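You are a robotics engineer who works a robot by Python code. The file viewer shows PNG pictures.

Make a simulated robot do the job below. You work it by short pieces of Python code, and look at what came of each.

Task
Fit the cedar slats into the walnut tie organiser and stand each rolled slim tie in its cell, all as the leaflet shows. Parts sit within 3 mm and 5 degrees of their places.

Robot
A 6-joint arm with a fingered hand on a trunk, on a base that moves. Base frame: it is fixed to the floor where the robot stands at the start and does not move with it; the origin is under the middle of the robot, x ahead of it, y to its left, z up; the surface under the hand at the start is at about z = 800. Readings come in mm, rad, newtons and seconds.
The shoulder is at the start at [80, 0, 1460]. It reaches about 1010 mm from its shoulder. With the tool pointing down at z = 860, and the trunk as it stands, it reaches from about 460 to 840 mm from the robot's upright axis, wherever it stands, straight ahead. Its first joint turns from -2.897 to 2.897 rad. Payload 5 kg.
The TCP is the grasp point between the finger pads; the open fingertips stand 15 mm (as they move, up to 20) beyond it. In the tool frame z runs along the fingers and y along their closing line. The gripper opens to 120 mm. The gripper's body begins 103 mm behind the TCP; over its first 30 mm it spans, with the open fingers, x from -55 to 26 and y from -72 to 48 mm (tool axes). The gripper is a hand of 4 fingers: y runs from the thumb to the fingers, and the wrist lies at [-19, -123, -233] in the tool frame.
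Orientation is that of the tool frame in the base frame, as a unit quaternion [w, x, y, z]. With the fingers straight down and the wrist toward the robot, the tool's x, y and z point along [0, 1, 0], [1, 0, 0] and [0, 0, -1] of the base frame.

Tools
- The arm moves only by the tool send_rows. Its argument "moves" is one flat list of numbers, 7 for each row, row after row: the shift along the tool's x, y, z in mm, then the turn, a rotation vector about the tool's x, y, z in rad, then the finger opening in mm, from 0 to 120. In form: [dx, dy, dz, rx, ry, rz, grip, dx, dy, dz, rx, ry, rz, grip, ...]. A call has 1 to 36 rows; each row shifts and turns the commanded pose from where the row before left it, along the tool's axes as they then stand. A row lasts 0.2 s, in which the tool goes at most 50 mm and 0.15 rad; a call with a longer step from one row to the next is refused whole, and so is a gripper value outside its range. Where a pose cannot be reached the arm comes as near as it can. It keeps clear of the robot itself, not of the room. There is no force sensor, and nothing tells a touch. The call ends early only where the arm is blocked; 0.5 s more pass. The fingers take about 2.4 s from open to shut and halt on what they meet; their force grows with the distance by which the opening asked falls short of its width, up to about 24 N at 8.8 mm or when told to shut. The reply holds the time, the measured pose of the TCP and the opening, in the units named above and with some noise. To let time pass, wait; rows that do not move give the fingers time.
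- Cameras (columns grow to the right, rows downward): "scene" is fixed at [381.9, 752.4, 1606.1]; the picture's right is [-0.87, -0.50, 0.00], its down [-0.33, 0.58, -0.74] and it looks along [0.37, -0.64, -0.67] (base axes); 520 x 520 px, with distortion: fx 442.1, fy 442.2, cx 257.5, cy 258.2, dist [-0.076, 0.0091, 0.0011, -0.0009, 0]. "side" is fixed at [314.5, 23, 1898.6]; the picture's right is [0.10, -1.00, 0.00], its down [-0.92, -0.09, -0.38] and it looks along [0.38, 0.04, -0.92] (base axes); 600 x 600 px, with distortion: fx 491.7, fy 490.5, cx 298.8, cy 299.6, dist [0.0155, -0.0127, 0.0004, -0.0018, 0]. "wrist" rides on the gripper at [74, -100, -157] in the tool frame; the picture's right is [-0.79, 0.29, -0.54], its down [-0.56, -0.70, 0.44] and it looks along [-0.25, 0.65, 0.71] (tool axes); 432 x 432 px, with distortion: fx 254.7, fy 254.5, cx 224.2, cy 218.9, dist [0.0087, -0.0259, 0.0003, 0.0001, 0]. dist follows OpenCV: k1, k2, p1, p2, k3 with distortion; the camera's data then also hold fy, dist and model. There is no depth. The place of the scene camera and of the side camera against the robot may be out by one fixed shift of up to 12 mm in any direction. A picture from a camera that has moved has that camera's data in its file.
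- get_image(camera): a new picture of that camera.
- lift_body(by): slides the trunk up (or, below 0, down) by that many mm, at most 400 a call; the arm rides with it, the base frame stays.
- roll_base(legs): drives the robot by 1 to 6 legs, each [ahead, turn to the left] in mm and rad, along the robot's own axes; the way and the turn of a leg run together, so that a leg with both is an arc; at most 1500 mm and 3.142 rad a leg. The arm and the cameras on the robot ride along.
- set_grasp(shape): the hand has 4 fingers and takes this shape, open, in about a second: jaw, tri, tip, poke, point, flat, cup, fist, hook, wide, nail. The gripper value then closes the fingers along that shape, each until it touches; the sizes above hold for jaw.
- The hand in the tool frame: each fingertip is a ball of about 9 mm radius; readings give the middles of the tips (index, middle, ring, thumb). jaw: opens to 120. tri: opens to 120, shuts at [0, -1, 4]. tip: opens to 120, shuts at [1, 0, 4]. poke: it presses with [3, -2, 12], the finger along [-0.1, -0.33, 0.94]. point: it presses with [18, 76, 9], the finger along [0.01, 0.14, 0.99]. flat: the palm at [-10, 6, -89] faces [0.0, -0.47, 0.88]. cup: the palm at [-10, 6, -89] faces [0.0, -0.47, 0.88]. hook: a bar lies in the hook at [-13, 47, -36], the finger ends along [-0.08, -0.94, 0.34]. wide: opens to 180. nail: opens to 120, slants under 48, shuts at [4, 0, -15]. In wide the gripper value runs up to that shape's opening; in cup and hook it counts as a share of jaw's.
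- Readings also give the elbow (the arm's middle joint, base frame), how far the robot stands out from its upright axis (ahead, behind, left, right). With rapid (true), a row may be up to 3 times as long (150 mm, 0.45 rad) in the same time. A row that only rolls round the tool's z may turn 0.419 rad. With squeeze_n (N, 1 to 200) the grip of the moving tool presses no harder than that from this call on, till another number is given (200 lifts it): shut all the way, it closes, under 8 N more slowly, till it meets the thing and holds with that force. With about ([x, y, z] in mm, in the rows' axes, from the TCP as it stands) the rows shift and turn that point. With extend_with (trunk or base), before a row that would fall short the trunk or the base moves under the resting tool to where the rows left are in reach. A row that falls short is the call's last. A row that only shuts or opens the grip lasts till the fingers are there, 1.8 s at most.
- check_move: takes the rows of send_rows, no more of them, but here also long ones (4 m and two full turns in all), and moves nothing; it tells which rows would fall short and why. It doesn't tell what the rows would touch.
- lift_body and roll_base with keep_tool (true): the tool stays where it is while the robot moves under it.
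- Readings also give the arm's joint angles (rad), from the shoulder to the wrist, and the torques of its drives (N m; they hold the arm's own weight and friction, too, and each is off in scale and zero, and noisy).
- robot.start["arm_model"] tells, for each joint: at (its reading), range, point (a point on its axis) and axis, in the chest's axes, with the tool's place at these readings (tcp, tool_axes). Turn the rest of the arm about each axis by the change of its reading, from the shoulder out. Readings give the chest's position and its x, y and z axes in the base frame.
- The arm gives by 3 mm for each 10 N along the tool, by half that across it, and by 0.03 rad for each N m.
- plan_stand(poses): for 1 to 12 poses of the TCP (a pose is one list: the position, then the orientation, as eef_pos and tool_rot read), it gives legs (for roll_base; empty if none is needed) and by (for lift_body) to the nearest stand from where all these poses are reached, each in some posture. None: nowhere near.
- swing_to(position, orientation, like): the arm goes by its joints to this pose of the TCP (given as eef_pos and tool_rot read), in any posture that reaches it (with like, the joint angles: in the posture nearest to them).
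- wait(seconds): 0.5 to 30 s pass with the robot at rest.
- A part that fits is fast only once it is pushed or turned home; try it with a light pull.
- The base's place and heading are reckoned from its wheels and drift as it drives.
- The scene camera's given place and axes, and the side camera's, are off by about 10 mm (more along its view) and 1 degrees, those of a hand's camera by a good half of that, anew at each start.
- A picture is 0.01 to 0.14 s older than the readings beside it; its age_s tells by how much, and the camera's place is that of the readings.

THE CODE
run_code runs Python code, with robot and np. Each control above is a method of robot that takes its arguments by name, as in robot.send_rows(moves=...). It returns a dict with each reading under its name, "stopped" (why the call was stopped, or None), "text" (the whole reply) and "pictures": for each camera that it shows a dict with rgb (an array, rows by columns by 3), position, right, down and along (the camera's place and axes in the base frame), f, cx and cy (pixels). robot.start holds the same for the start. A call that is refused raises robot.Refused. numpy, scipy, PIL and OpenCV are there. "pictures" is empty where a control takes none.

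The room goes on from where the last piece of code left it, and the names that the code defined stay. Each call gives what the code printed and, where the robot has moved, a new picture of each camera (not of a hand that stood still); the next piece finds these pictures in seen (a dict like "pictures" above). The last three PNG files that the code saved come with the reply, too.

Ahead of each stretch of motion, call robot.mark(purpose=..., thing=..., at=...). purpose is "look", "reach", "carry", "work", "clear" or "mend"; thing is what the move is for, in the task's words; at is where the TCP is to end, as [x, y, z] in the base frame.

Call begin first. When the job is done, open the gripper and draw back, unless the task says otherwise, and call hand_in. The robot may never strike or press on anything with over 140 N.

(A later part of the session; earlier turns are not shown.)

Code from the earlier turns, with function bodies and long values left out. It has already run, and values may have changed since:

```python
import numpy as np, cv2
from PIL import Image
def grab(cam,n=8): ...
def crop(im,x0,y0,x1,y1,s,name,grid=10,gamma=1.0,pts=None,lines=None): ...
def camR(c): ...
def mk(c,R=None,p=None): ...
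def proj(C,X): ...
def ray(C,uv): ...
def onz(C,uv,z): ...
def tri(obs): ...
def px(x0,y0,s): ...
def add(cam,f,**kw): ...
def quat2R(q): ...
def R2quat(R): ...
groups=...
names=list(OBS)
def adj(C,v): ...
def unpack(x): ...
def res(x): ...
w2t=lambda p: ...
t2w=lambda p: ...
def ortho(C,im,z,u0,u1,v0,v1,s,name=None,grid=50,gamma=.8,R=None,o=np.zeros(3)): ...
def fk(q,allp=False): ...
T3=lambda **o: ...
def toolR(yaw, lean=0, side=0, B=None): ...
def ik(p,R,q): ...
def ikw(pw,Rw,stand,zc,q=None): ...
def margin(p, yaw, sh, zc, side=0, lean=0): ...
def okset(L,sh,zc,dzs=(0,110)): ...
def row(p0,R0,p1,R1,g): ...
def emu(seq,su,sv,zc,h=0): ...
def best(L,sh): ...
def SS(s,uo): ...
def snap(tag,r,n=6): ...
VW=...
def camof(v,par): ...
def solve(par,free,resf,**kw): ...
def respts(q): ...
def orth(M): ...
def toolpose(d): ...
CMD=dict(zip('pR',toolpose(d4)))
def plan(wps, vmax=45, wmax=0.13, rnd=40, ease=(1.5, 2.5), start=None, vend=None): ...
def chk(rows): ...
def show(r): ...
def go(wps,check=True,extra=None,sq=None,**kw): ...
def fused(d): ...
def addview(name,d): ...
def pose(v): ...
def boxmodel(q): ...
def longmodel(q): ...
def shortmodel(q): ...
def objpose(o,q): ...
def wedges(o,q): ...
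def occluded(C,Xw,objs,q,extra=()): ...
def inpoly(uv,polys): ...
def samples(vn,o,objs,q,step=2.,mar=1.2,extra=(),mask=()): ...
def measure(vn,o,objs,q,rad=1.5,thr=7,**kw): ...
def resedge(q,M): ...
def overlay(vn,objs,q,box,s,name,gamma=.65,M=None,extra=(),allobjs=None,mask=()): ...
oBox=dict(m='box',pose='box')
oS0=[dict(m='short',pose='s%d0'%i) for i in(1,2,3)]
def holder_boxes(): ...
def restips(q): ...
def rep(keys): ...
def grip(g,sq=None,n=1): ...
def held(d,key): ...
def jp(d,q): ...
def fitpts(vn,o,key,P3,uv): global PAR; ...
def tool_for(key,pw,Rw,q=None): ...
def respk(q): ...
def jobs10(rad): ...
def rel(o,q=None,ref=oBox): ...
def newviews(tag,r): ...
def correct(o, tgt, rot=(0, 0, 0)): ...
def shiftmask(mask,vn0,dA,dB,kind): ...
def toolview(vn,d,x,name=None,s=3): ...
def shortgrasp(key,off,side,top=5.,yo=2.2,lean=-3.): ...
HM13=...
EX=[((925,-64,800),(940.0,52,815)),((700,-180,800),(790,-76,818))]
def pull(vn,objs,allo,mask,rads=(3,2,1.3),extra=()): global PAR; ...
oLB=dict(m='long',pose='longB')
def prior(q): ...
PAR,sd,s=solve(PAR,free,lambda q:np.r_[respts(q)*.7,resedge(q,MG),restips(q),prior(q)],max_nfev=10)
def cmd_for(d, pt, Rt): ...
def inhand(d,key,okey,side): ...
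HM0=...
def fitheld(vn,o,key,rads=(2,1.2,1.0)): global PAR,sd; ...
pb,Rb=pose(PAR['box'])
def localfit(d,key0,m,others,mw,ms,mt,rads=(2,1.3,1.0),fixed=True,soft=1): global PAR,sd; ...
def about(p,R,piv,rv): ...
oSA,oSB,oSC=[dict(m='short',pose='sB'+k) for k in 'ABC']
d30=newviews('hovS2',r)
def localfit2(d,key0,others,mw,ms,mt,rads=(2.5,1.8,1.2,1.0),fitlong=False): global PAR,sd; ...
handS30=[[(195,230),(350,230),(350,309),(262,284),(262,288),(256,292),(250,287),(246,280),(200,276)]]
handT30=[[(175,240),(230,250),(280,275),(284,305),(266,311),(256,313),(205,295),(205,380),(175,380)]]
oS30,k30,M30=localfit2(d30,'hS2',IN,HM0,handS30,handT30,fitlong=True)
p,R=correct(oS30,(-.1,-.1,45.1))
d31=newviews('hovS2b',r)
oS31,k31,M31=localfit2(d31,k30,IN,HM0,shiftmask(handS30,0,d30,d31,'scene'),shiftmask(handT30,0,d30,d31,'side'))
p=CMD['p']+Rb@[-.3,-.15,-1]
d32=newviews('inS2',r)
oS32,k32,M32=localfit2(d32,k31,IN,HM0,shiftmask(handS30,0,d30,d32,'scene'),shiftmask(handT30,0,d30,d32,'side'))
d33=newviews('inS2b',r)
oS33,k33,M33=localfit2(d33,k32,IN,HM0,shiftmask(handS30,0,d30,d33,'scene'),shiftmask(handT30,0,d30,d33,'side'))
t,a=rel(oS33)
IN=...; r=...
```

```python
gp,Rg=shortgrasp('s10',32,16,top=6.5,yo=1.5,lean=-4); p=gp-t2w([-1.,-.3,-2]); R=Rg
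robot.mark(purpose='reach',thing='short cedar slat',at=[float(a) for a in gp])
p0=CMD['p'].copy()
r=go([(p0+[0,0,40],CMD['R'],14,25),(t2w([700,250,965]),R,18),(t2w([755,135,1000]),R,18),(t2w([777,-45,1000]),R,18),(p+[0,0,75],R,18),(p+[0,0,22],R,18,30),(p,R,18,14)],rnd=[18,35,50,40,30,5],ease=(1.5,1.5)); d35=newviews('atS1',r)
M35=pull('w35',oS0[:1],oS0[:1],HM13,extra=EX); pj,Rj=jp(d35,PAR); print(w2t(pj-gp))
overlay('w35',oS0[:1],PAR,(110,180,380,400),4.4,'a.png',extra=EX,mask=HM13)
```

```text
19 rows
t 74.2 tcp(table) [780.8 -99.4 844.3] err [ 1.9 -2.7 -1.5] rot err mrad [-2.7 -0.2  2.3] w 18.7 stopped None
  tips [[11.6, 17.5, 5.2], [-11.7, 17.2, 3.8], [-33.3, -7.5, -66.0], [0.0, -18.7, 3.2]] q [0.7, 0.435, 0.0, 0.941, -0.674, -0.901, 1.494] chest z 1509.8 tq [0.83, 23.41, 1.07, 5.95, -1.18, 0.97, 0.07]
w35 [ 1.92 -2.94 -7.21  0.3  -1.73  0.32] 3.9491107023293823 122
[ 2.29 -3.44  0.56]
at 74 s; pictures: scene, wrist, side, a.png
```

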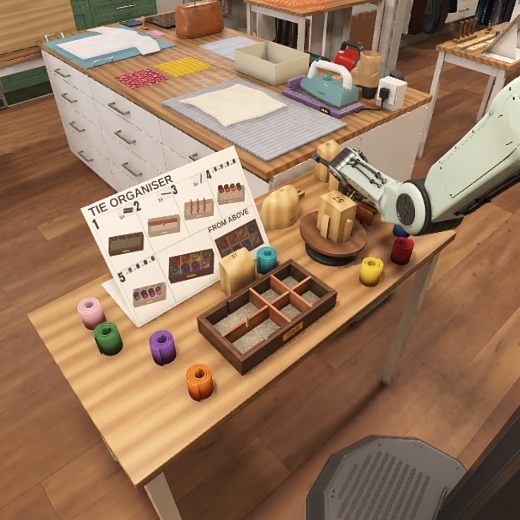

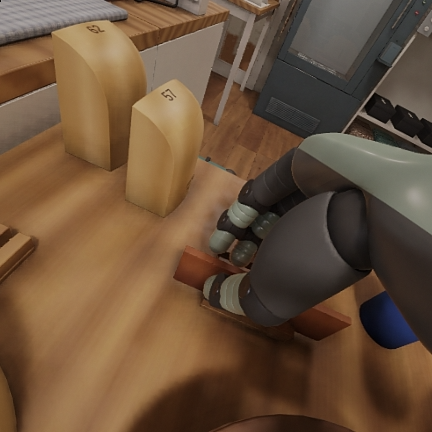

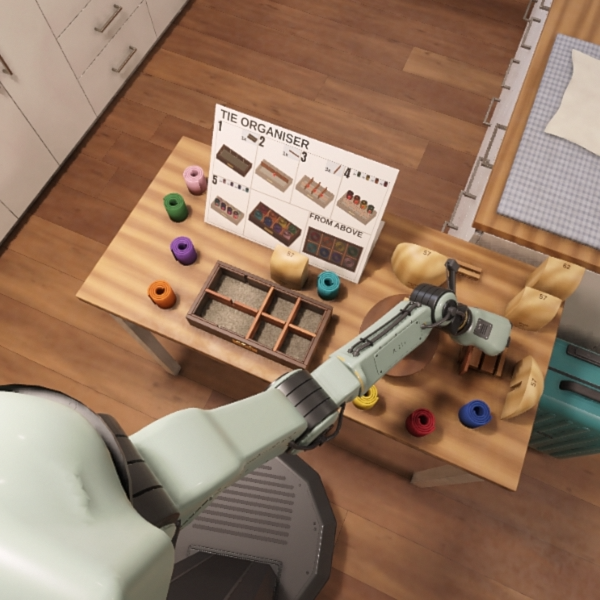

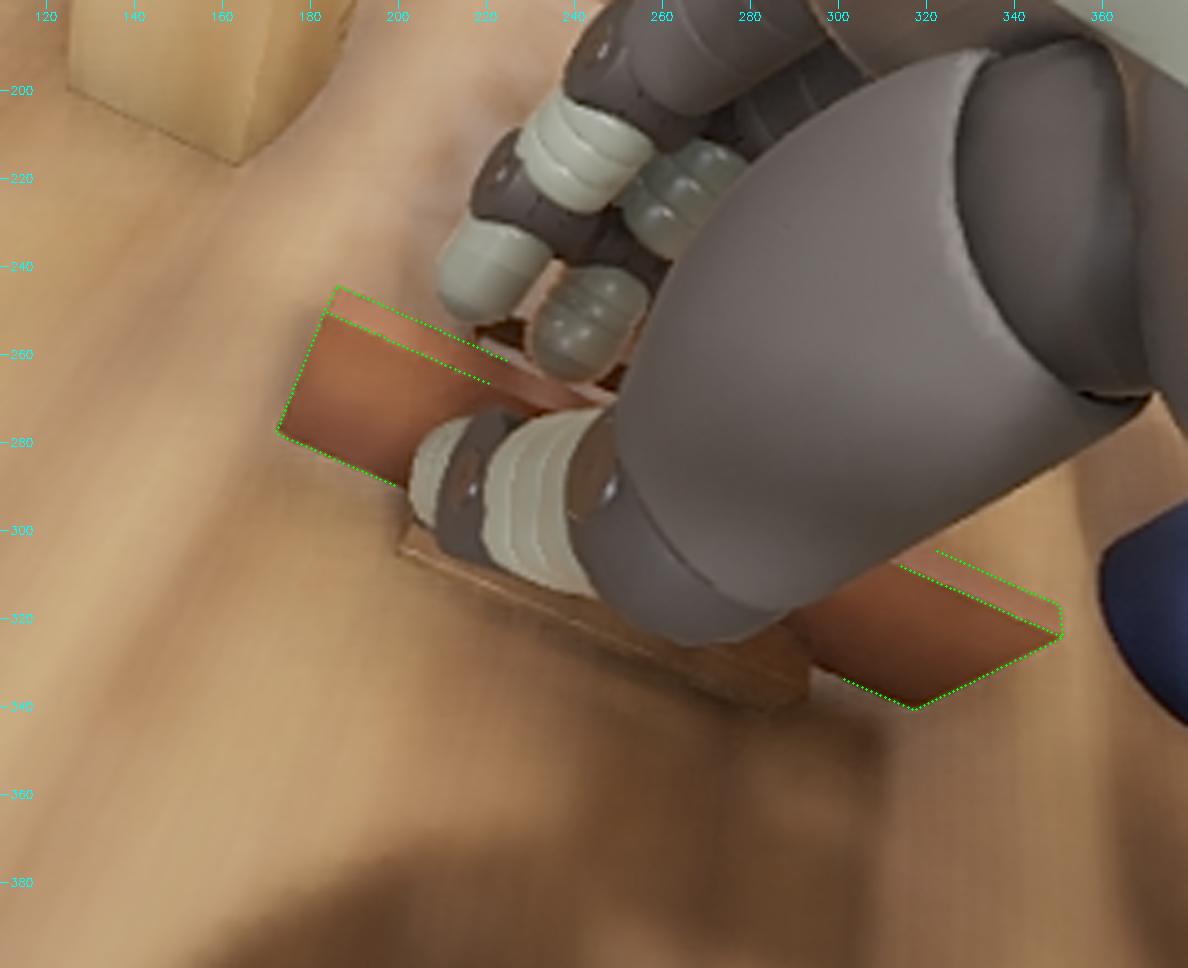

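```python
p1=CMD['p']+t2w([0,3,0]); rows=row(CMD['p'],CMD['R'],p1,CMD['R'],12)+[0,0,0,0,0,0,0]
r=robot.send_rows(moves=[float(a) for a in rows],squeeze_n=15); CMD.update(p=p1,g=0.); show(r)
robot.mark(purpose='carry',thing='short cedar slat',at=[float(a) for a in t2w([650,433,850])])
p=CMD['p'].copy()
r=go([(p+[0,0,20],CMD['R'],0,12),(p+[0,0,100],CMD['R'],0)],rnd=5); d36=newviews('liftS1',r)
inhand(d35,'hS1','s10',16); print(PAR['hS1']); PAR['hS1'][1]=0; PAR['hS1'][3:]=[.083,-.0,-.012]
oS36=dict(m='short',pose=held(d36,'hS1'))
Ml=fitheld('w36',oS36,'hS1',rads=(4,3,2,1.2,1))
overlay('w36',[oS36],PAR,(150,210,370,370),5.5,'a.png',mask=HM0,M=Ml)
```

```text
t 75.7 tcp(table) [780.3 -95.5 844.3] err [ 1.4 -1.9 -1.5] rot err mrad [-2.7 -0.2  2.3] w 3.9 stopped None
  tips [[10.7, 8.3, 4.3], [-12.3, 9.2, 3.6], [-32.9, -8.2, -68.5], [0.1, -10.7, 3.5]] q [0.693, 0.428, 0.0, 0.953, -0.674, -0.911, 1.494] chest z 1509.8 tq [1.41, 24.27, 1.64, 6.07, -1.16, 0.96, 0.16]
6 rows
t 77.3 tcp(table) [779.7 -95.3 943.7] err [ 0.8 -1.7 -2.1] rot err mrad [-2.7 -0.2  2.3] w 3.0 stopped None
  tips [[10.7, 8.3, 4.3], [-12.3, 9.2, 3.6], [-33.2, -4.3, -77.3], [0.1, -10.7, 3.5]] q [0.691, 0.387, 0.0, 1.312, -0.565, -1.171, 1.285] chest z 1509.8 tq [1.96, 22.96, 1.85, 6.38, -1.1, 1.11, 0.01]
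[-31.19  -4.38 -15.56   0.07  -0.     0.01]
hS1 [-31.08  -0.25 -15.26  70.41   0.04  -1.67] +- [0.15 0.29 0.45 3.8  6.25 4.13]
3.822888237062117 144
at 77 s; pictures: scene, wrist, side, a.png
```

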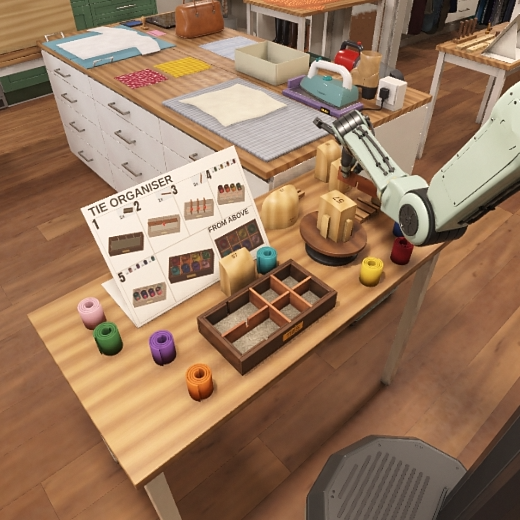

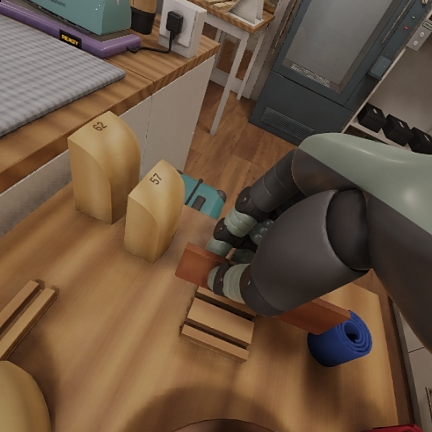

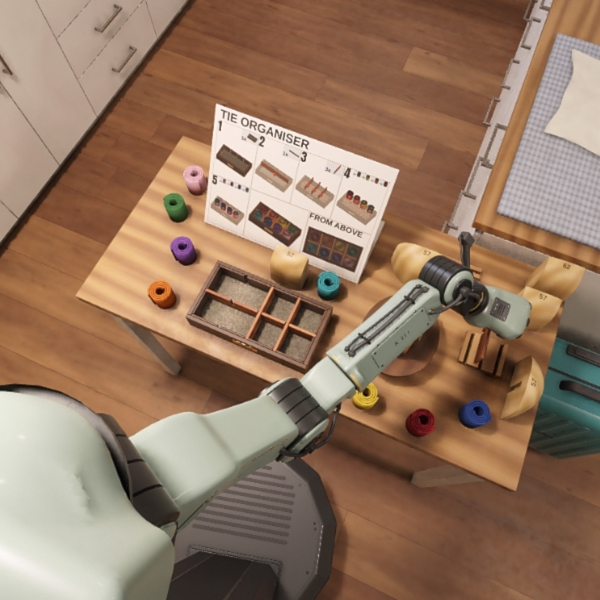

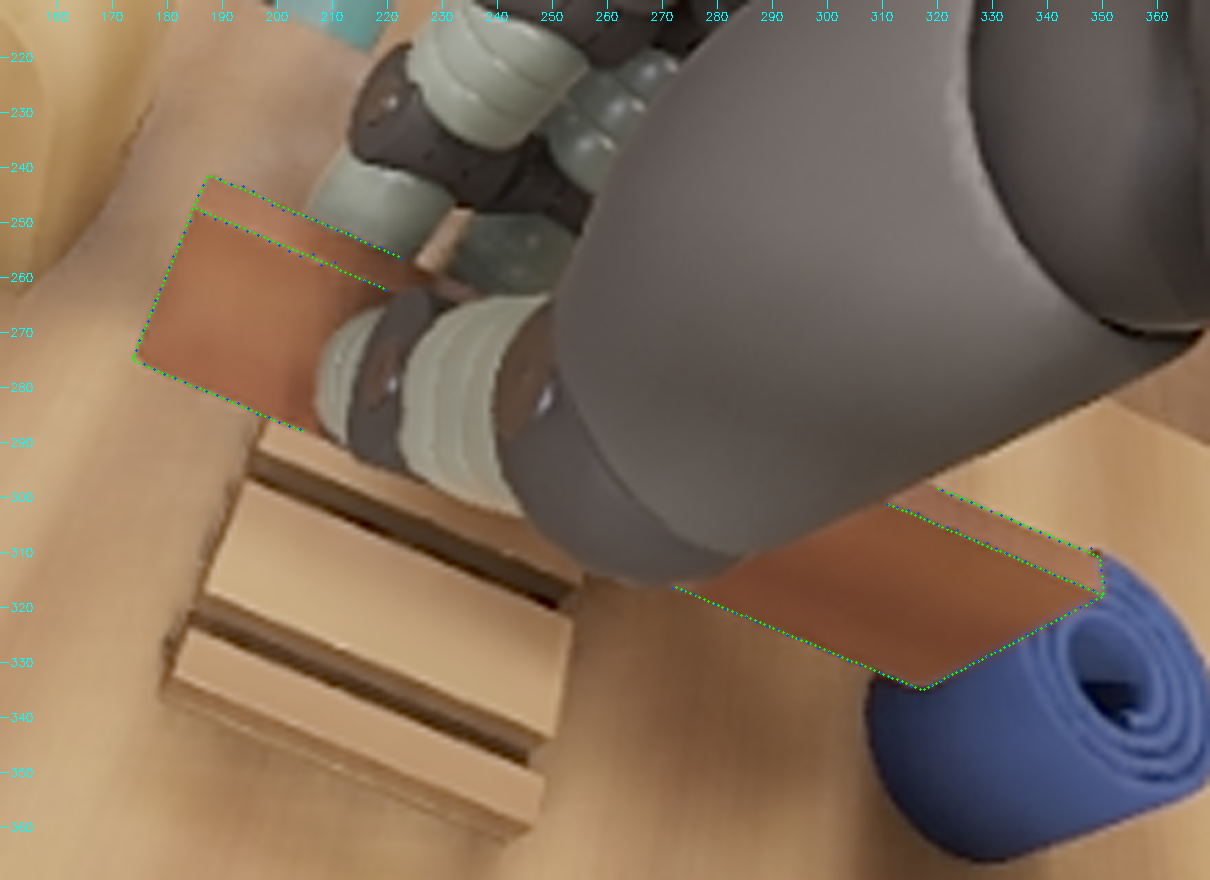

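```python
OFFb=t2w([-1.5,-2.8,-2.0])
ph,Rh=tool_for('hS1',pb+Rb@np.array([0,68,43.4+8.5]),Rb); ph=ph-OFFb; print(w2t(ph))
r=go([(t2w([778,-45,1020]),Rh,0),(t2w([745,130,1020]),Rh,0),(t2w([672,340,955]),Rh,0),(ph+[0,0,28],Rh,0),(ph,Rh,0,20)],rnd=[40,60,50,16]); d37=newviews('hovS1',r)
oS37=dict(m='short',pose=held(d37,'hS1'))
overlay('w37',[oS37]+IN,PAR,(100,130,432,432),3.6,'a.png',mask=HM0)
overlay('scene37',[oS37]+IN,PAR,(190,230,350,385),7,'b.png',gamma=.8); overlay('side37',[oS37]+IN,PAR,(175,240,355,380),6,'c.png',gamma=.8)
```

```text
[652.6  436.03 903.72]
17 rows
t 81.1 tcp(table) [649.6 433.8 901.4] err [-3.  -2.2 -2.3] rot err mrad [-0.3  3.8  4.8] w 3.0 stopped None
  tips [[11.0, 7.8, 4.8], [-12.3, 9.2, 3.6], [-33.2, -4.3, -77.3], [0.1, -10.7, 3.5]] q [-0.456, 0.213, 0.0, 1.445, -0.733, -1.906, 2.213] chest z 1509.8 tq [0.85, 17.31, 0.94, 6.08, -1.49, -0.06, 0.14]
at 81 s; pictures: scene, wrist, side, a.png, b.png, c.png
```

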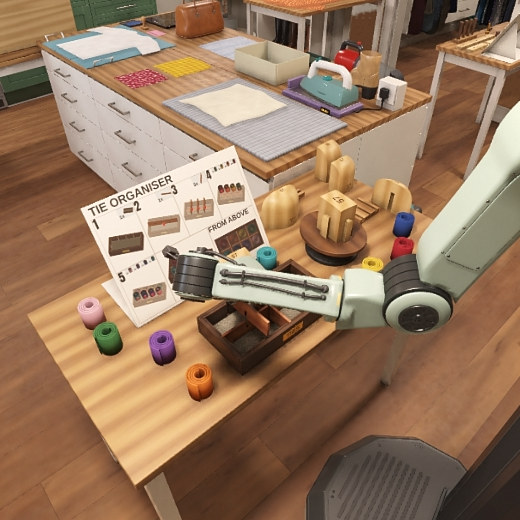

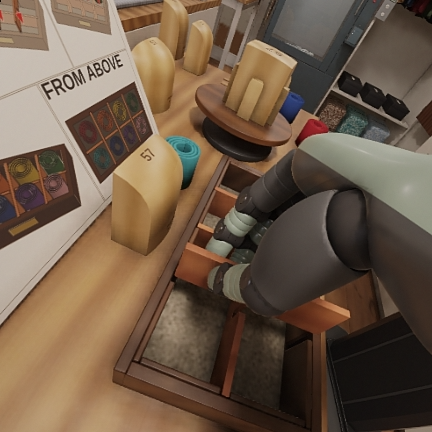

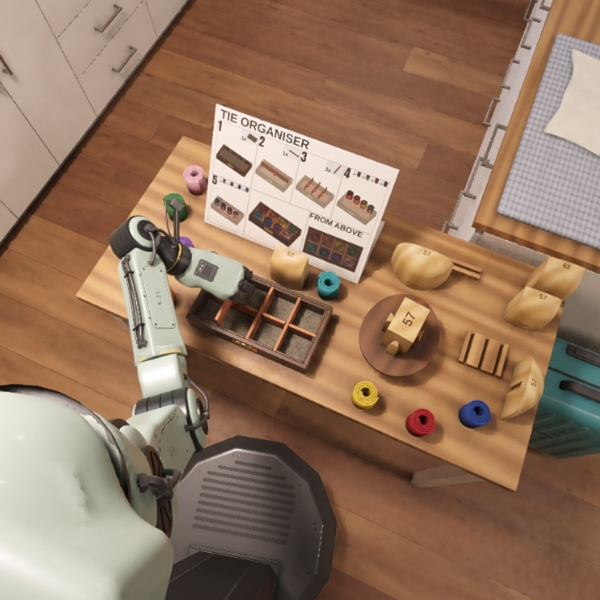

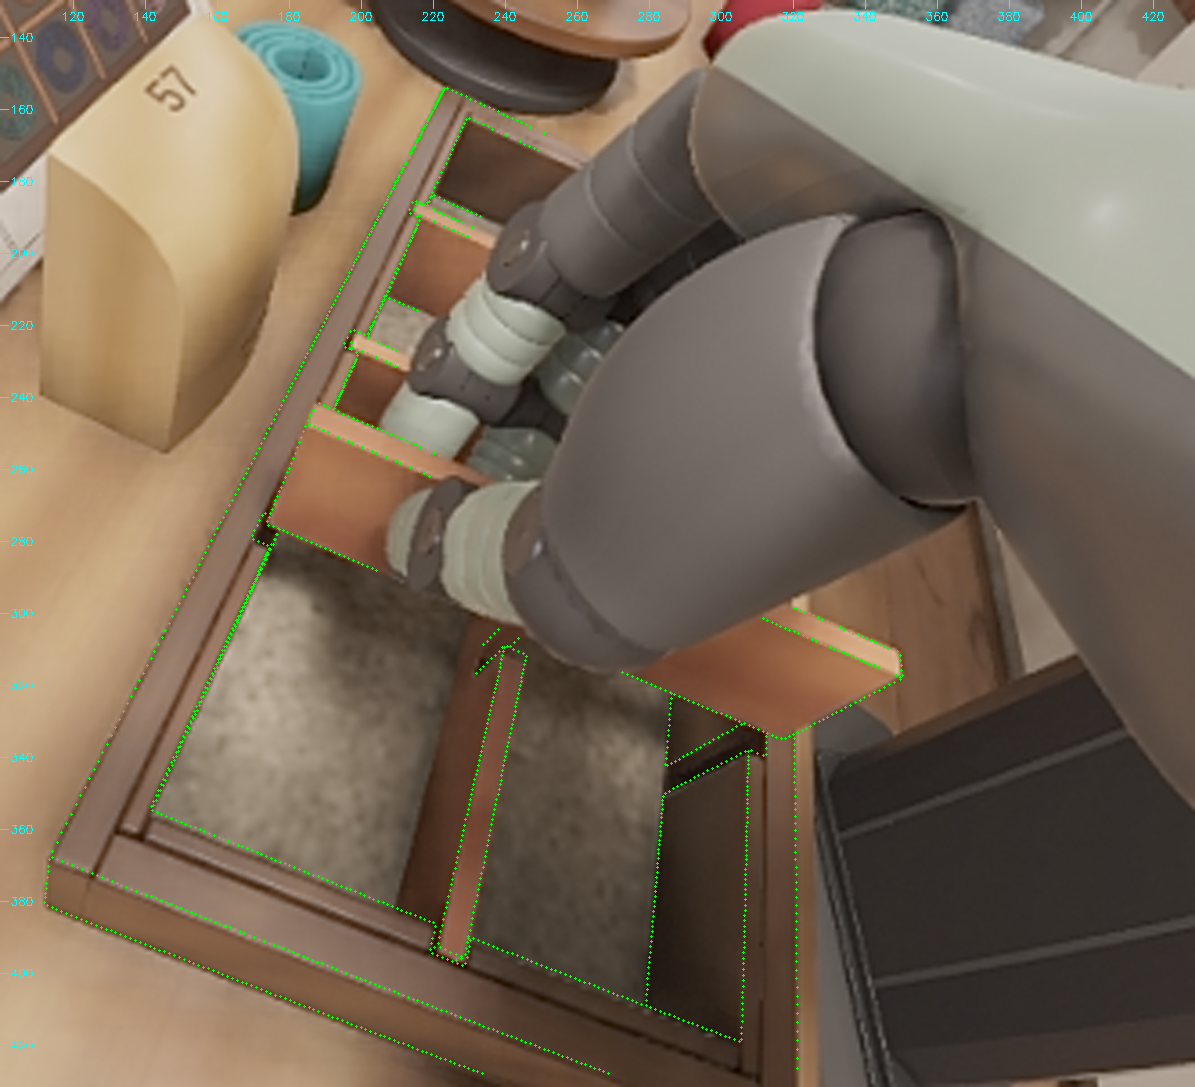

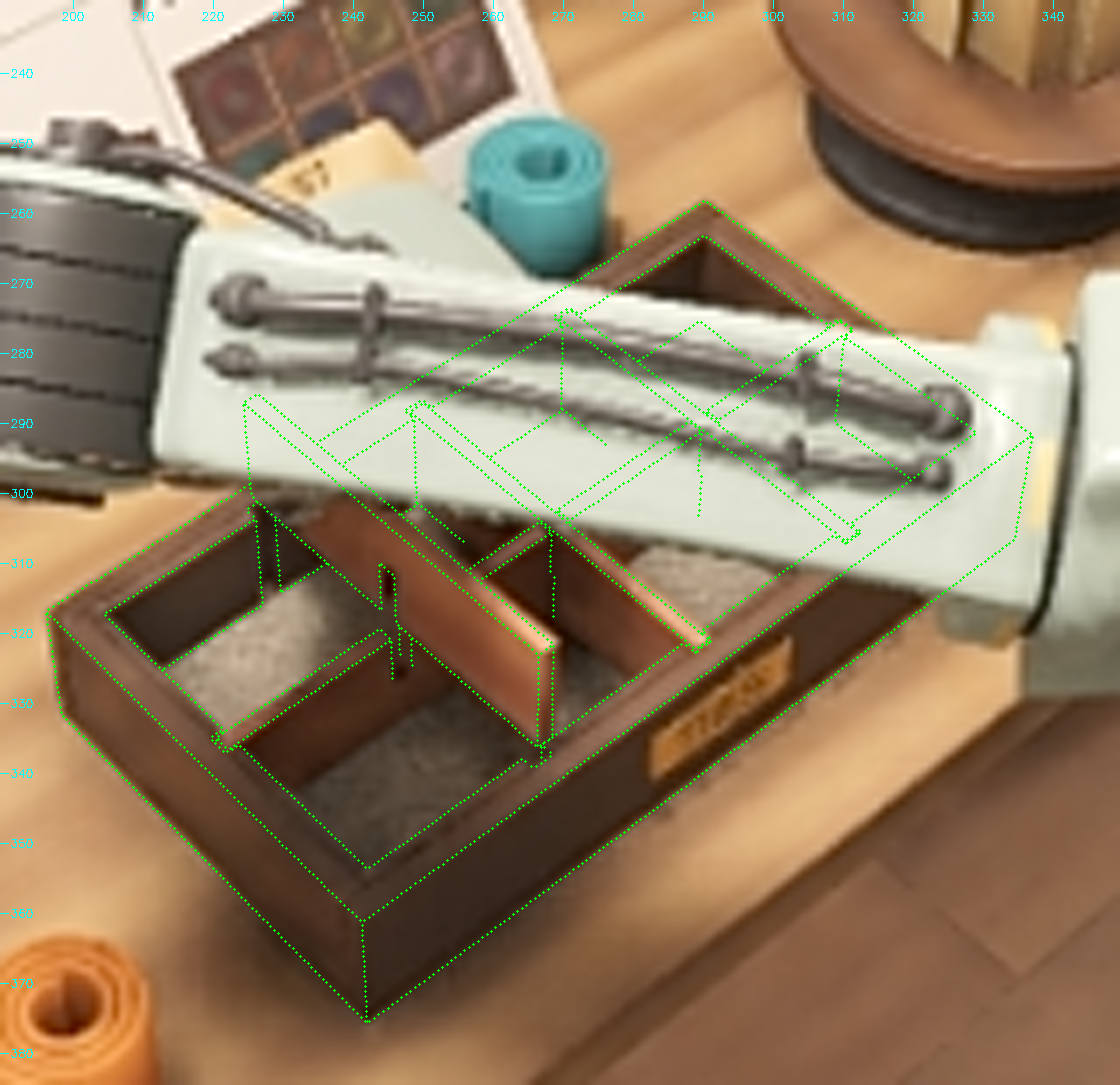

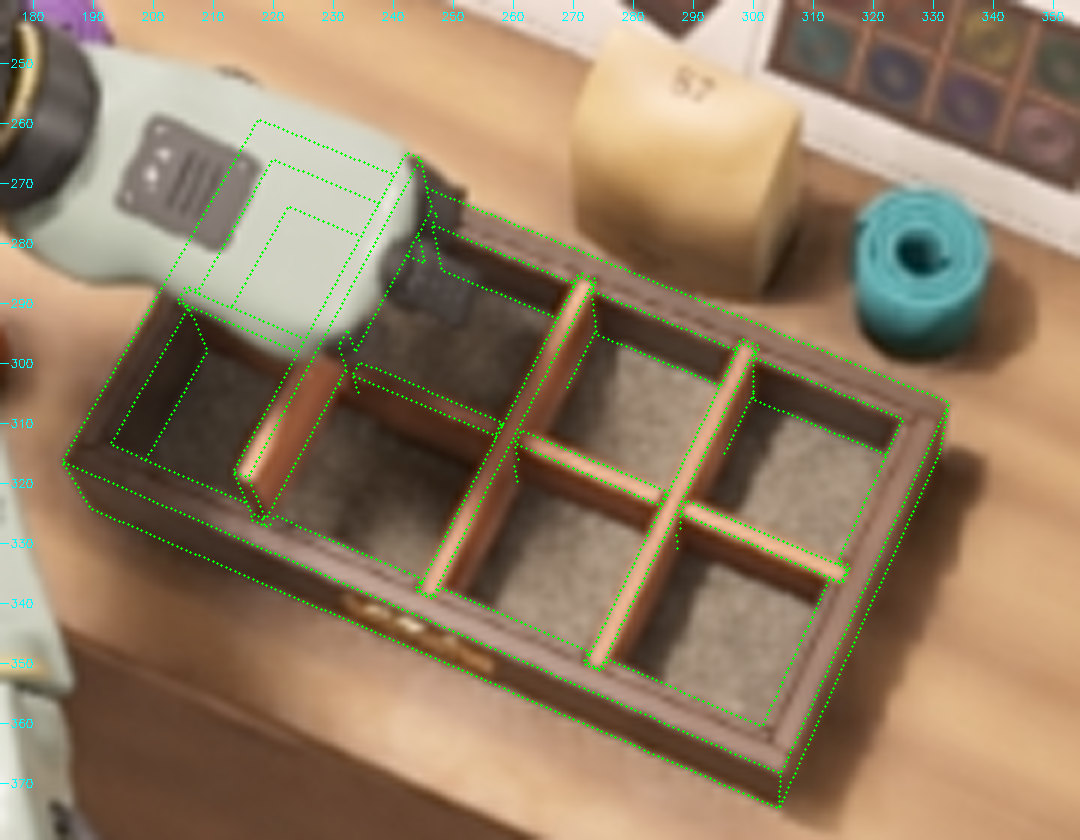

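```python
handS37=[[(190,240),(350,240),(350,322),(253,304),(240,303),(232,307),(226,301),(190,300)]]
handT37=[[(175,240),(230,250),(253,268),(256,294),(240,300),(228,302),(203,292),(175,290)]]
oS37,k37,M37=localfit2(d37,'hS1',IN,HM0,handS37,handT37,fitlong=True)
p,R=correct(oS37,(-.2,67.9,45.1))
r=go([(p+[0,0,3],R,0,3),(p,R,0,3)],ease=(.5,.5),rnd=.5); d38=newviews('hovS1b',r)
oS38,k38,M38=localfit2(d38,k37,IN,HM0,shiftmask(handS37,0,d37,d38,'scene'),shiftmask(handT37,0,d37,d38,'side'))
overlay('w38',[oS38]+IN,PAR,(150,250,200,300),16,'a.png',mask=HM0,gamma=.55);overlay('w38',[oS38]+IN,PAR,(280,295,355,355),14,'b.png',mask=HM0,gamma=.5)
```

```text
h37 [-31.35   0.14 -14.72  76.14   3.16  -5.85] +- [0.13 0.2  0.33 3.03 5.19 3.47]
jw37 [ 1.76 -0.35 -1.38 -0.09 -1.13  0.42] +- [0.81 1.14 0.59 0.27 0.19 0.22]
cost 99.32400704135401 1008 rel [-0.65 66.43 51.08] [ 6.3   1.36 10.25]
long [-0.51  0.04  0.2 ] [ 0.06 -7.72 -0.25]
bottom ends: far [68.29 67.41  7.59] near [-69.71  66.     7.78]
3 rows
t 82.0 tcp(table) [650.6 434.2 896.4] err [-2.5 -2.9 -1.4] rot err mrad [ 3.8 -1.7  8.7] w 3.0 stopped None
  tips [[11.0, 7.8, 4.8], [-12.3, 9.2, 3.6], [-33.2, -4.3, -77.3], [0.1, -10.7, 3.5]] q [-0.461, 0.218, 0.0, 1.415, -0.735, -1.897, 2.241] chest z 1509.8 tq [0.7, 17.38, 1.44, 5.47, -1.52, -0.09, 0.17]
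h38 [-31.35   0.19 -14.64  75.34   0.99  -4.97] +- [0.13 0.2  0.33 3.05 5.27 3.5 ]
jw38 [ 0.57 -0.56 -2.04  0.09 -0.8   0.61] +- [0.74 1.13 0.58 0.26 0.17 0.21]
cost 101.10950998109016 1020 rel [-0.51 67.6  45.16] [ 0.63 -3.16  0.15]
bottom ends: far [68.62 67.64  1.97] near [-69.38  67.62   1.54]
at 82 s; pictures: scene, wrist, side, a.png, b.png
```

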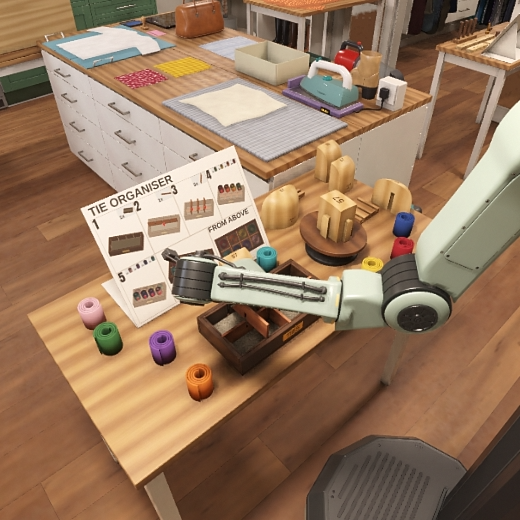

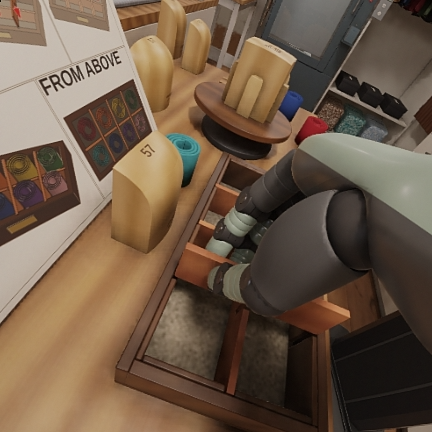

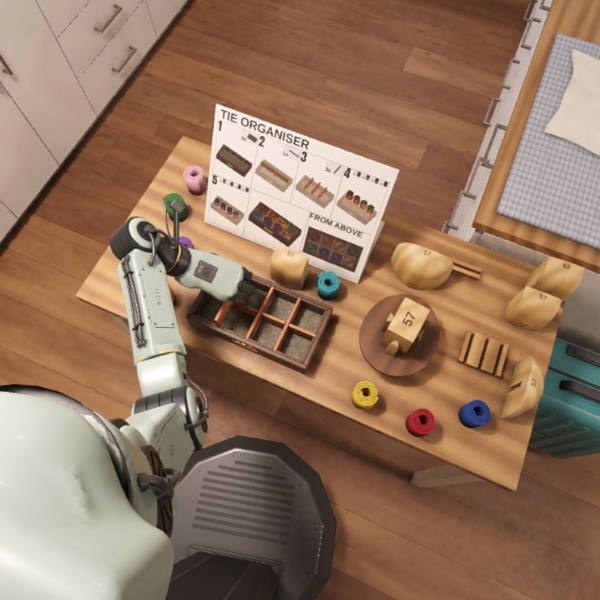

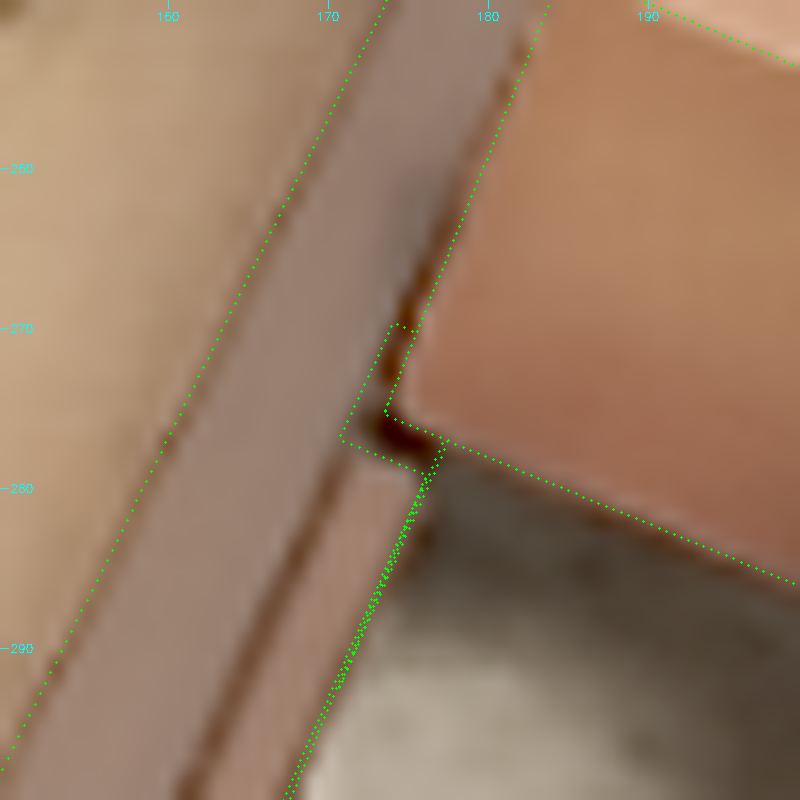

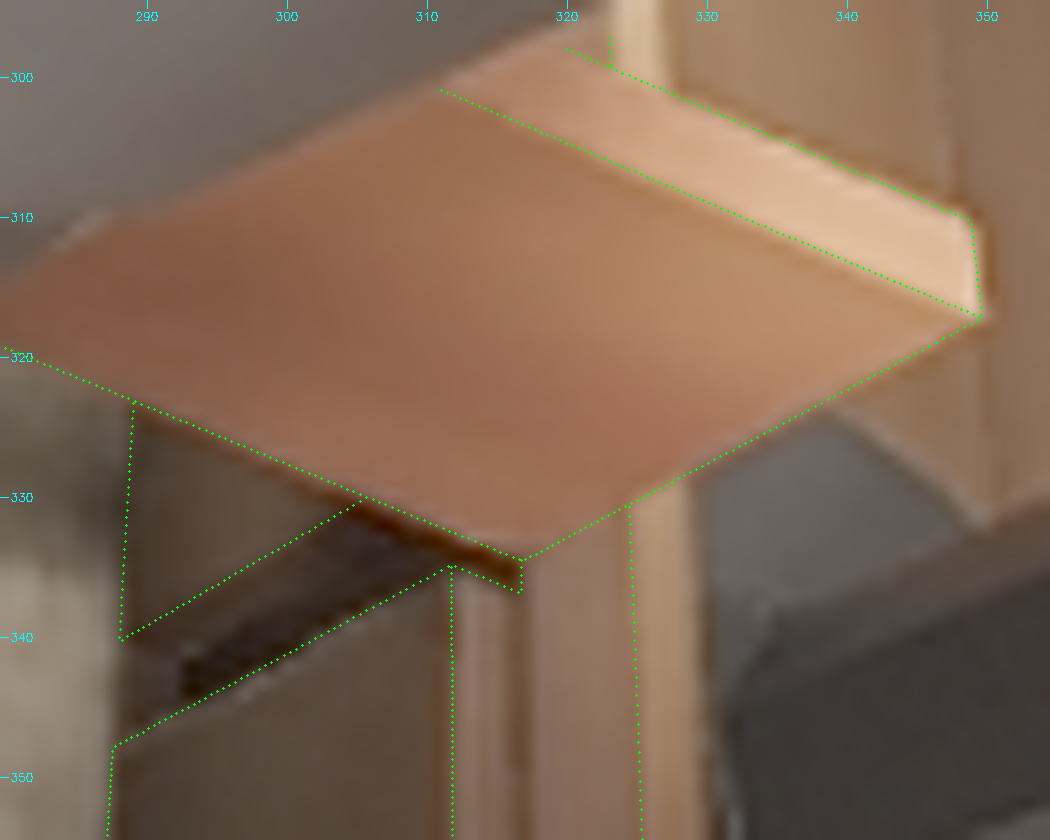

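```python
p=CMD['p']+Rb@[.2,.25,-1]
r=go([(p,CMD['R'],0,1.5),(p+Rb@[0,0,-5],CMD['R'],0,2.5)],ease=(.5,.5),rnd=.1); d39=newviews('inS1',r)
oS39,k39,M39=localfit2(d39,k38,IN,HM0,shiftmask(handS37,0,d37,d39,'scene'),shiftmask(handT37,0,d37,d39,'side'))
t,a=rel(oS39); ok=t[2]<40.5 and abs(a[1])<15
if ok:
    r=go([(CMD['p']+Rb@[np.clip(-.5-t[0],-.8,.8),0,-23],CMD['R'],0,6)],ease=(.7,1)); d40=newviews('inS1b',r)
    oS40,k40,M40=localfit2(d40,k39,IN,HM0,shiftmask(handS37,0,d37,d40,'scene'),shiftmask(handT37,0,d37,d40,'side'))
    t,a=rel(oS40)
    if t[2]<18 and abs(a[1])<25 and np.abs(PAR[k40][:3]-PAR[k39][:3]).max()<1.2:
        r=go([(CMD['p']+[0,0,-(t[2]-1.0)],CMD['R'],0,7)],ease=(.5,1))
        robot.mark(purpose='clear',thing='short cedar slat',at=[float(a) for a in CMD['p']+[0,0,60]])
        r=grip(18); d41=newviews('relS1',r); IN=[oBox,oLB,oSA,oSB,oSC]
        pull('w41',[oBox,oLB],IN,HM13,rads=(2,1.3))
        overlay('w41',IN,PAR,(100,110,400,432),3.6,'a.png',mask=HM13,gamma=.55)
    else: overlay('w40',[oS40]+IN,PAR,(150,220,360,370),5.7,'a.png',mask=HM0,gamma=.55)
else: overlay('w39',[oS39]+IN,PAR,(150,220,360,370),5.7,'a.png',mask=HM0,gamma=.55)
```

```text
4 rows
t 83.1 tcp(table) [650.8 436.9 889.4] err [-2.4 -0.5 -2.4] rot err mrad [ 3.8 -1.7  8.7] w 3.0 stopped None
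  tips [[11.0, 7.8, 4.8], [-12.3, 9.2, 3.6], [-33.2, -4.3, -77.3], [0.1, -10.7, 3.5]] q [-0.463, 0.222, 0.0, 1.393, -0.73, -1.883, 2.257] chest z 1509.8 tq [0.64, 17.37, 1.64, 5.67, -1.43, -0.14, 0.17]
h39 [-31.42  -0.07 -14.59  61.91   9.69  -7.23] +- [0.12 0.2  0.32 3.17 5.17 3.48]
jw39 [-0.44 -0.35 -1.83 -0.89 -1.23  0.28] +- [0.71 1.15 0.55 0.25 0.16 0.21]
cost 91.3707940191264 1014 rel [-0.7  69.15 38.51] [-13.47 -12.66  -0.92]
bottom ends: far [68.85 68.51 -4.01] near [-69.14  68.62  -5.76]
5 rows
t 84.6 tcp(table) [651.7 434.9 865.8] err [-1.7 -2.4 -3. ] rot err mrad [ 3.8 -1.7  8.7] w 3.0 stopped None
  tips [[11.0, 7.8, 4.8], [-12.3, 9.2, 3.6], [-33.2, -4.3, -77.3], [0.1, -10.7, 3.5]] q [-0.461, 0.229, 0.0, 1.316, -0.716, -1.831, 2.302] chest z 1509.8 tq [0.77, 18.68, 1.31, 4.86, -1.47, -0.18, 0.08]
h40 [-31.17  -0.18 -15.1   69.25   0.59  -5.89] +- [0.14 0.33 0.52 4.54 8.96 6.01]
jw40 [ -0.56 -10.89   0.34  -3.18  -0.54   1.99] +- [0.69 1.58 0.5  0.3  0.14 0.23]
cost 104.98362920825909 991 rel [-0.31 68.86 16.83] [ -3.4  -12.95   2.12]
bottom ends: far [ 69.25  68.87 -25.67] near [-68.74  68.57 -27.46]
4 rows
t 85.6 tcp(table) [651.3 434.4 851.5] err [-2.2 -3.  -1.4] rot err mrad [ 3.8 -1.7  8.7] w 3.0 stopped None
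  tips [[11.0, 7.8, 4.8], [-12.3, 9.2, 3.6], [-33.2, -4.3, -77.3], [0.1, -10.7, 3.5]] q [-0.461, 0.236, 0.0, 1.262, -0.709, -1.794, 2.335] chest z 1509.8 tq [1.13, 18.09, 0.97, 5.68, -1.55, -0.21, 0.13]
t 87.3 tcp(table) [651.3 434.4 851.9] err [-2.1 -3.  -1. ] rot err mrad [ 3.8 -1.7  8.7] w 19.1 stopped None
  tips [[10.7, 17.8, 5.1], [-10.2, 18.8, 5.0], [-33.0, -8.5, -66.1], [-0.4, -18.6, 3.3]] q [-0.461, 0.236, 0.0, 1.262, -0.709, -1.794, 2.334] chest z 1509.8 tq [1.89, 17.85, 1.12, 4.3, -1.48, -0.35, 0.08]
w41 [ 0.17  3.02 -2.24 -0.07 -0.93 -0.3 ] 122.5624202073669 792
at 87 s; pictures: scene, wrist, side, a.png
```

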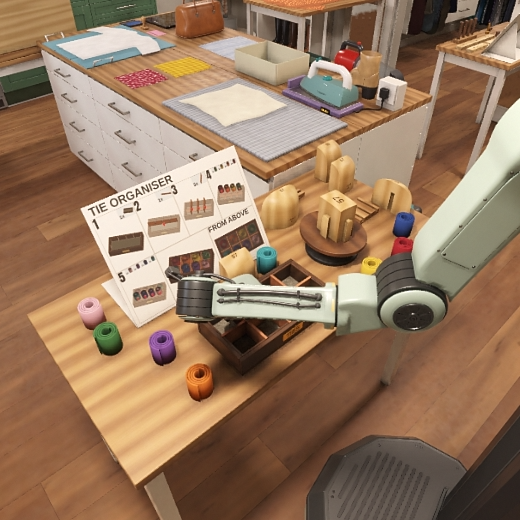

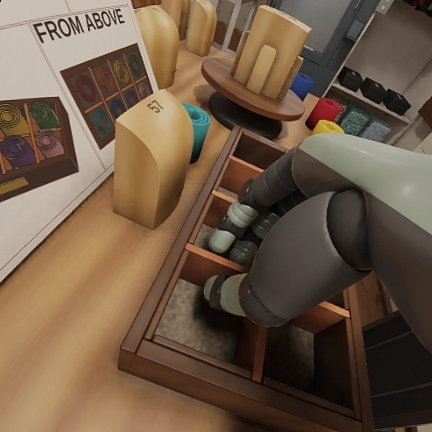

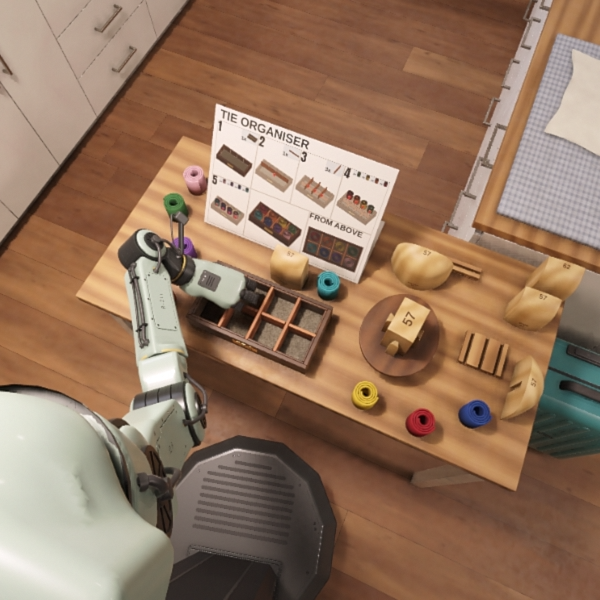

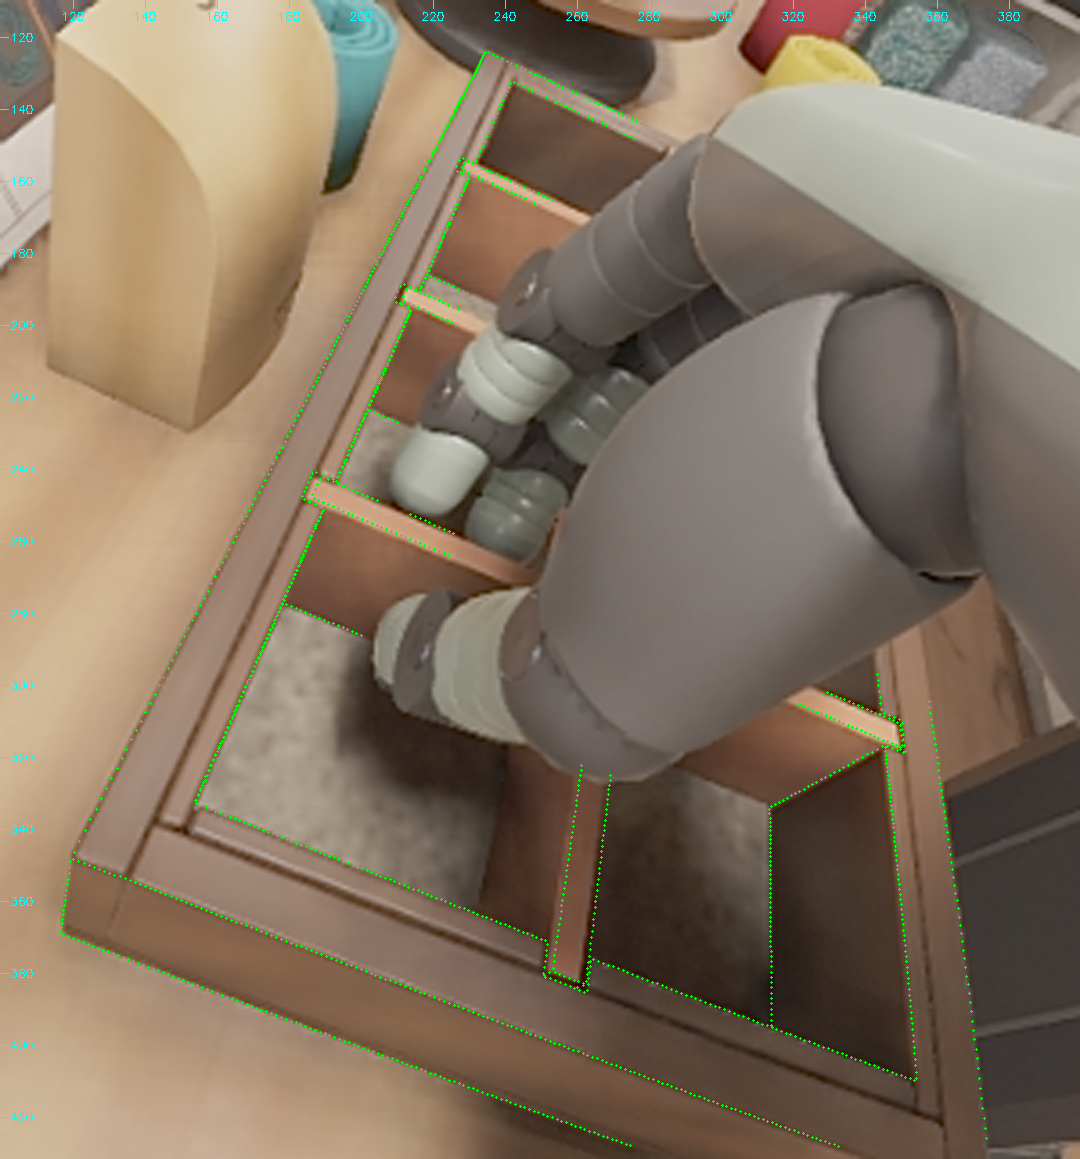

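```python
PT=dict(zip(names,PAR['X']))
o=PT['lfBL']; ex=PT['lfBR']-o; ex/=np.linalg.norm(ex); ey=PT['lfTL']-o; ey-=ex*(ex@ey); ey/=np.linalg.norm(ey)
B=np.array([ey,-ex,np.cross(ey,-ex)]).T
ims=[ortho(camof(VW[vn],PAR),VW[vn]['c']['f32'],0,10,125,-420,-265,4,None,grid=0,R=B,o=o,gamma=.6) for vn in('w30','w34','w4','w37')]
Image.fromarray(np.vstack([np.hstack(ims[:2]),np.hstack(ims[2:])])).save('a.png')
ortho(camof(VW['w10'],PAR),VW['w10']['c']['f32'],0,0,305,-425,0,3,'b.png',grid=0,R=B,o=o,gamma=.8)
for k in groups['tie']: print(k,w2t(PT[k]))
ims=[]
for vn,k in [('w20','teal'),('w4','teal'),('w17','blue'),('w3','orange'),('w3','purple'),('wrist','red')]:
    c=w2t(PT[k]); ims.append(ortho(camof(VW[vn],PAR),VW[vn]['c']['f32'],c[2],-40,40,-40,40,5,None,grid=10,o=t2w([c[0],c[1],0]),gamma=.65))
Image.fromarray(np.vstack([np.hstack(ims[:3]),np.hstack(ims[3:])])).save('c.png')
```

```text
red [537.73 -46.55 860.17]
blue [ 601.28 -144.45  860.31]
yellow [544.97  82.62 859.87]
teal [745.88 253.2  860.21]
pink [886.56 679.76 860.34]
green [790.36 685.07 860.13]
purple [691.28 605.65 860.16]
orange [569.37 595.49 860.24]
at 87 s; pictures: a.png, b.png, c.png
```

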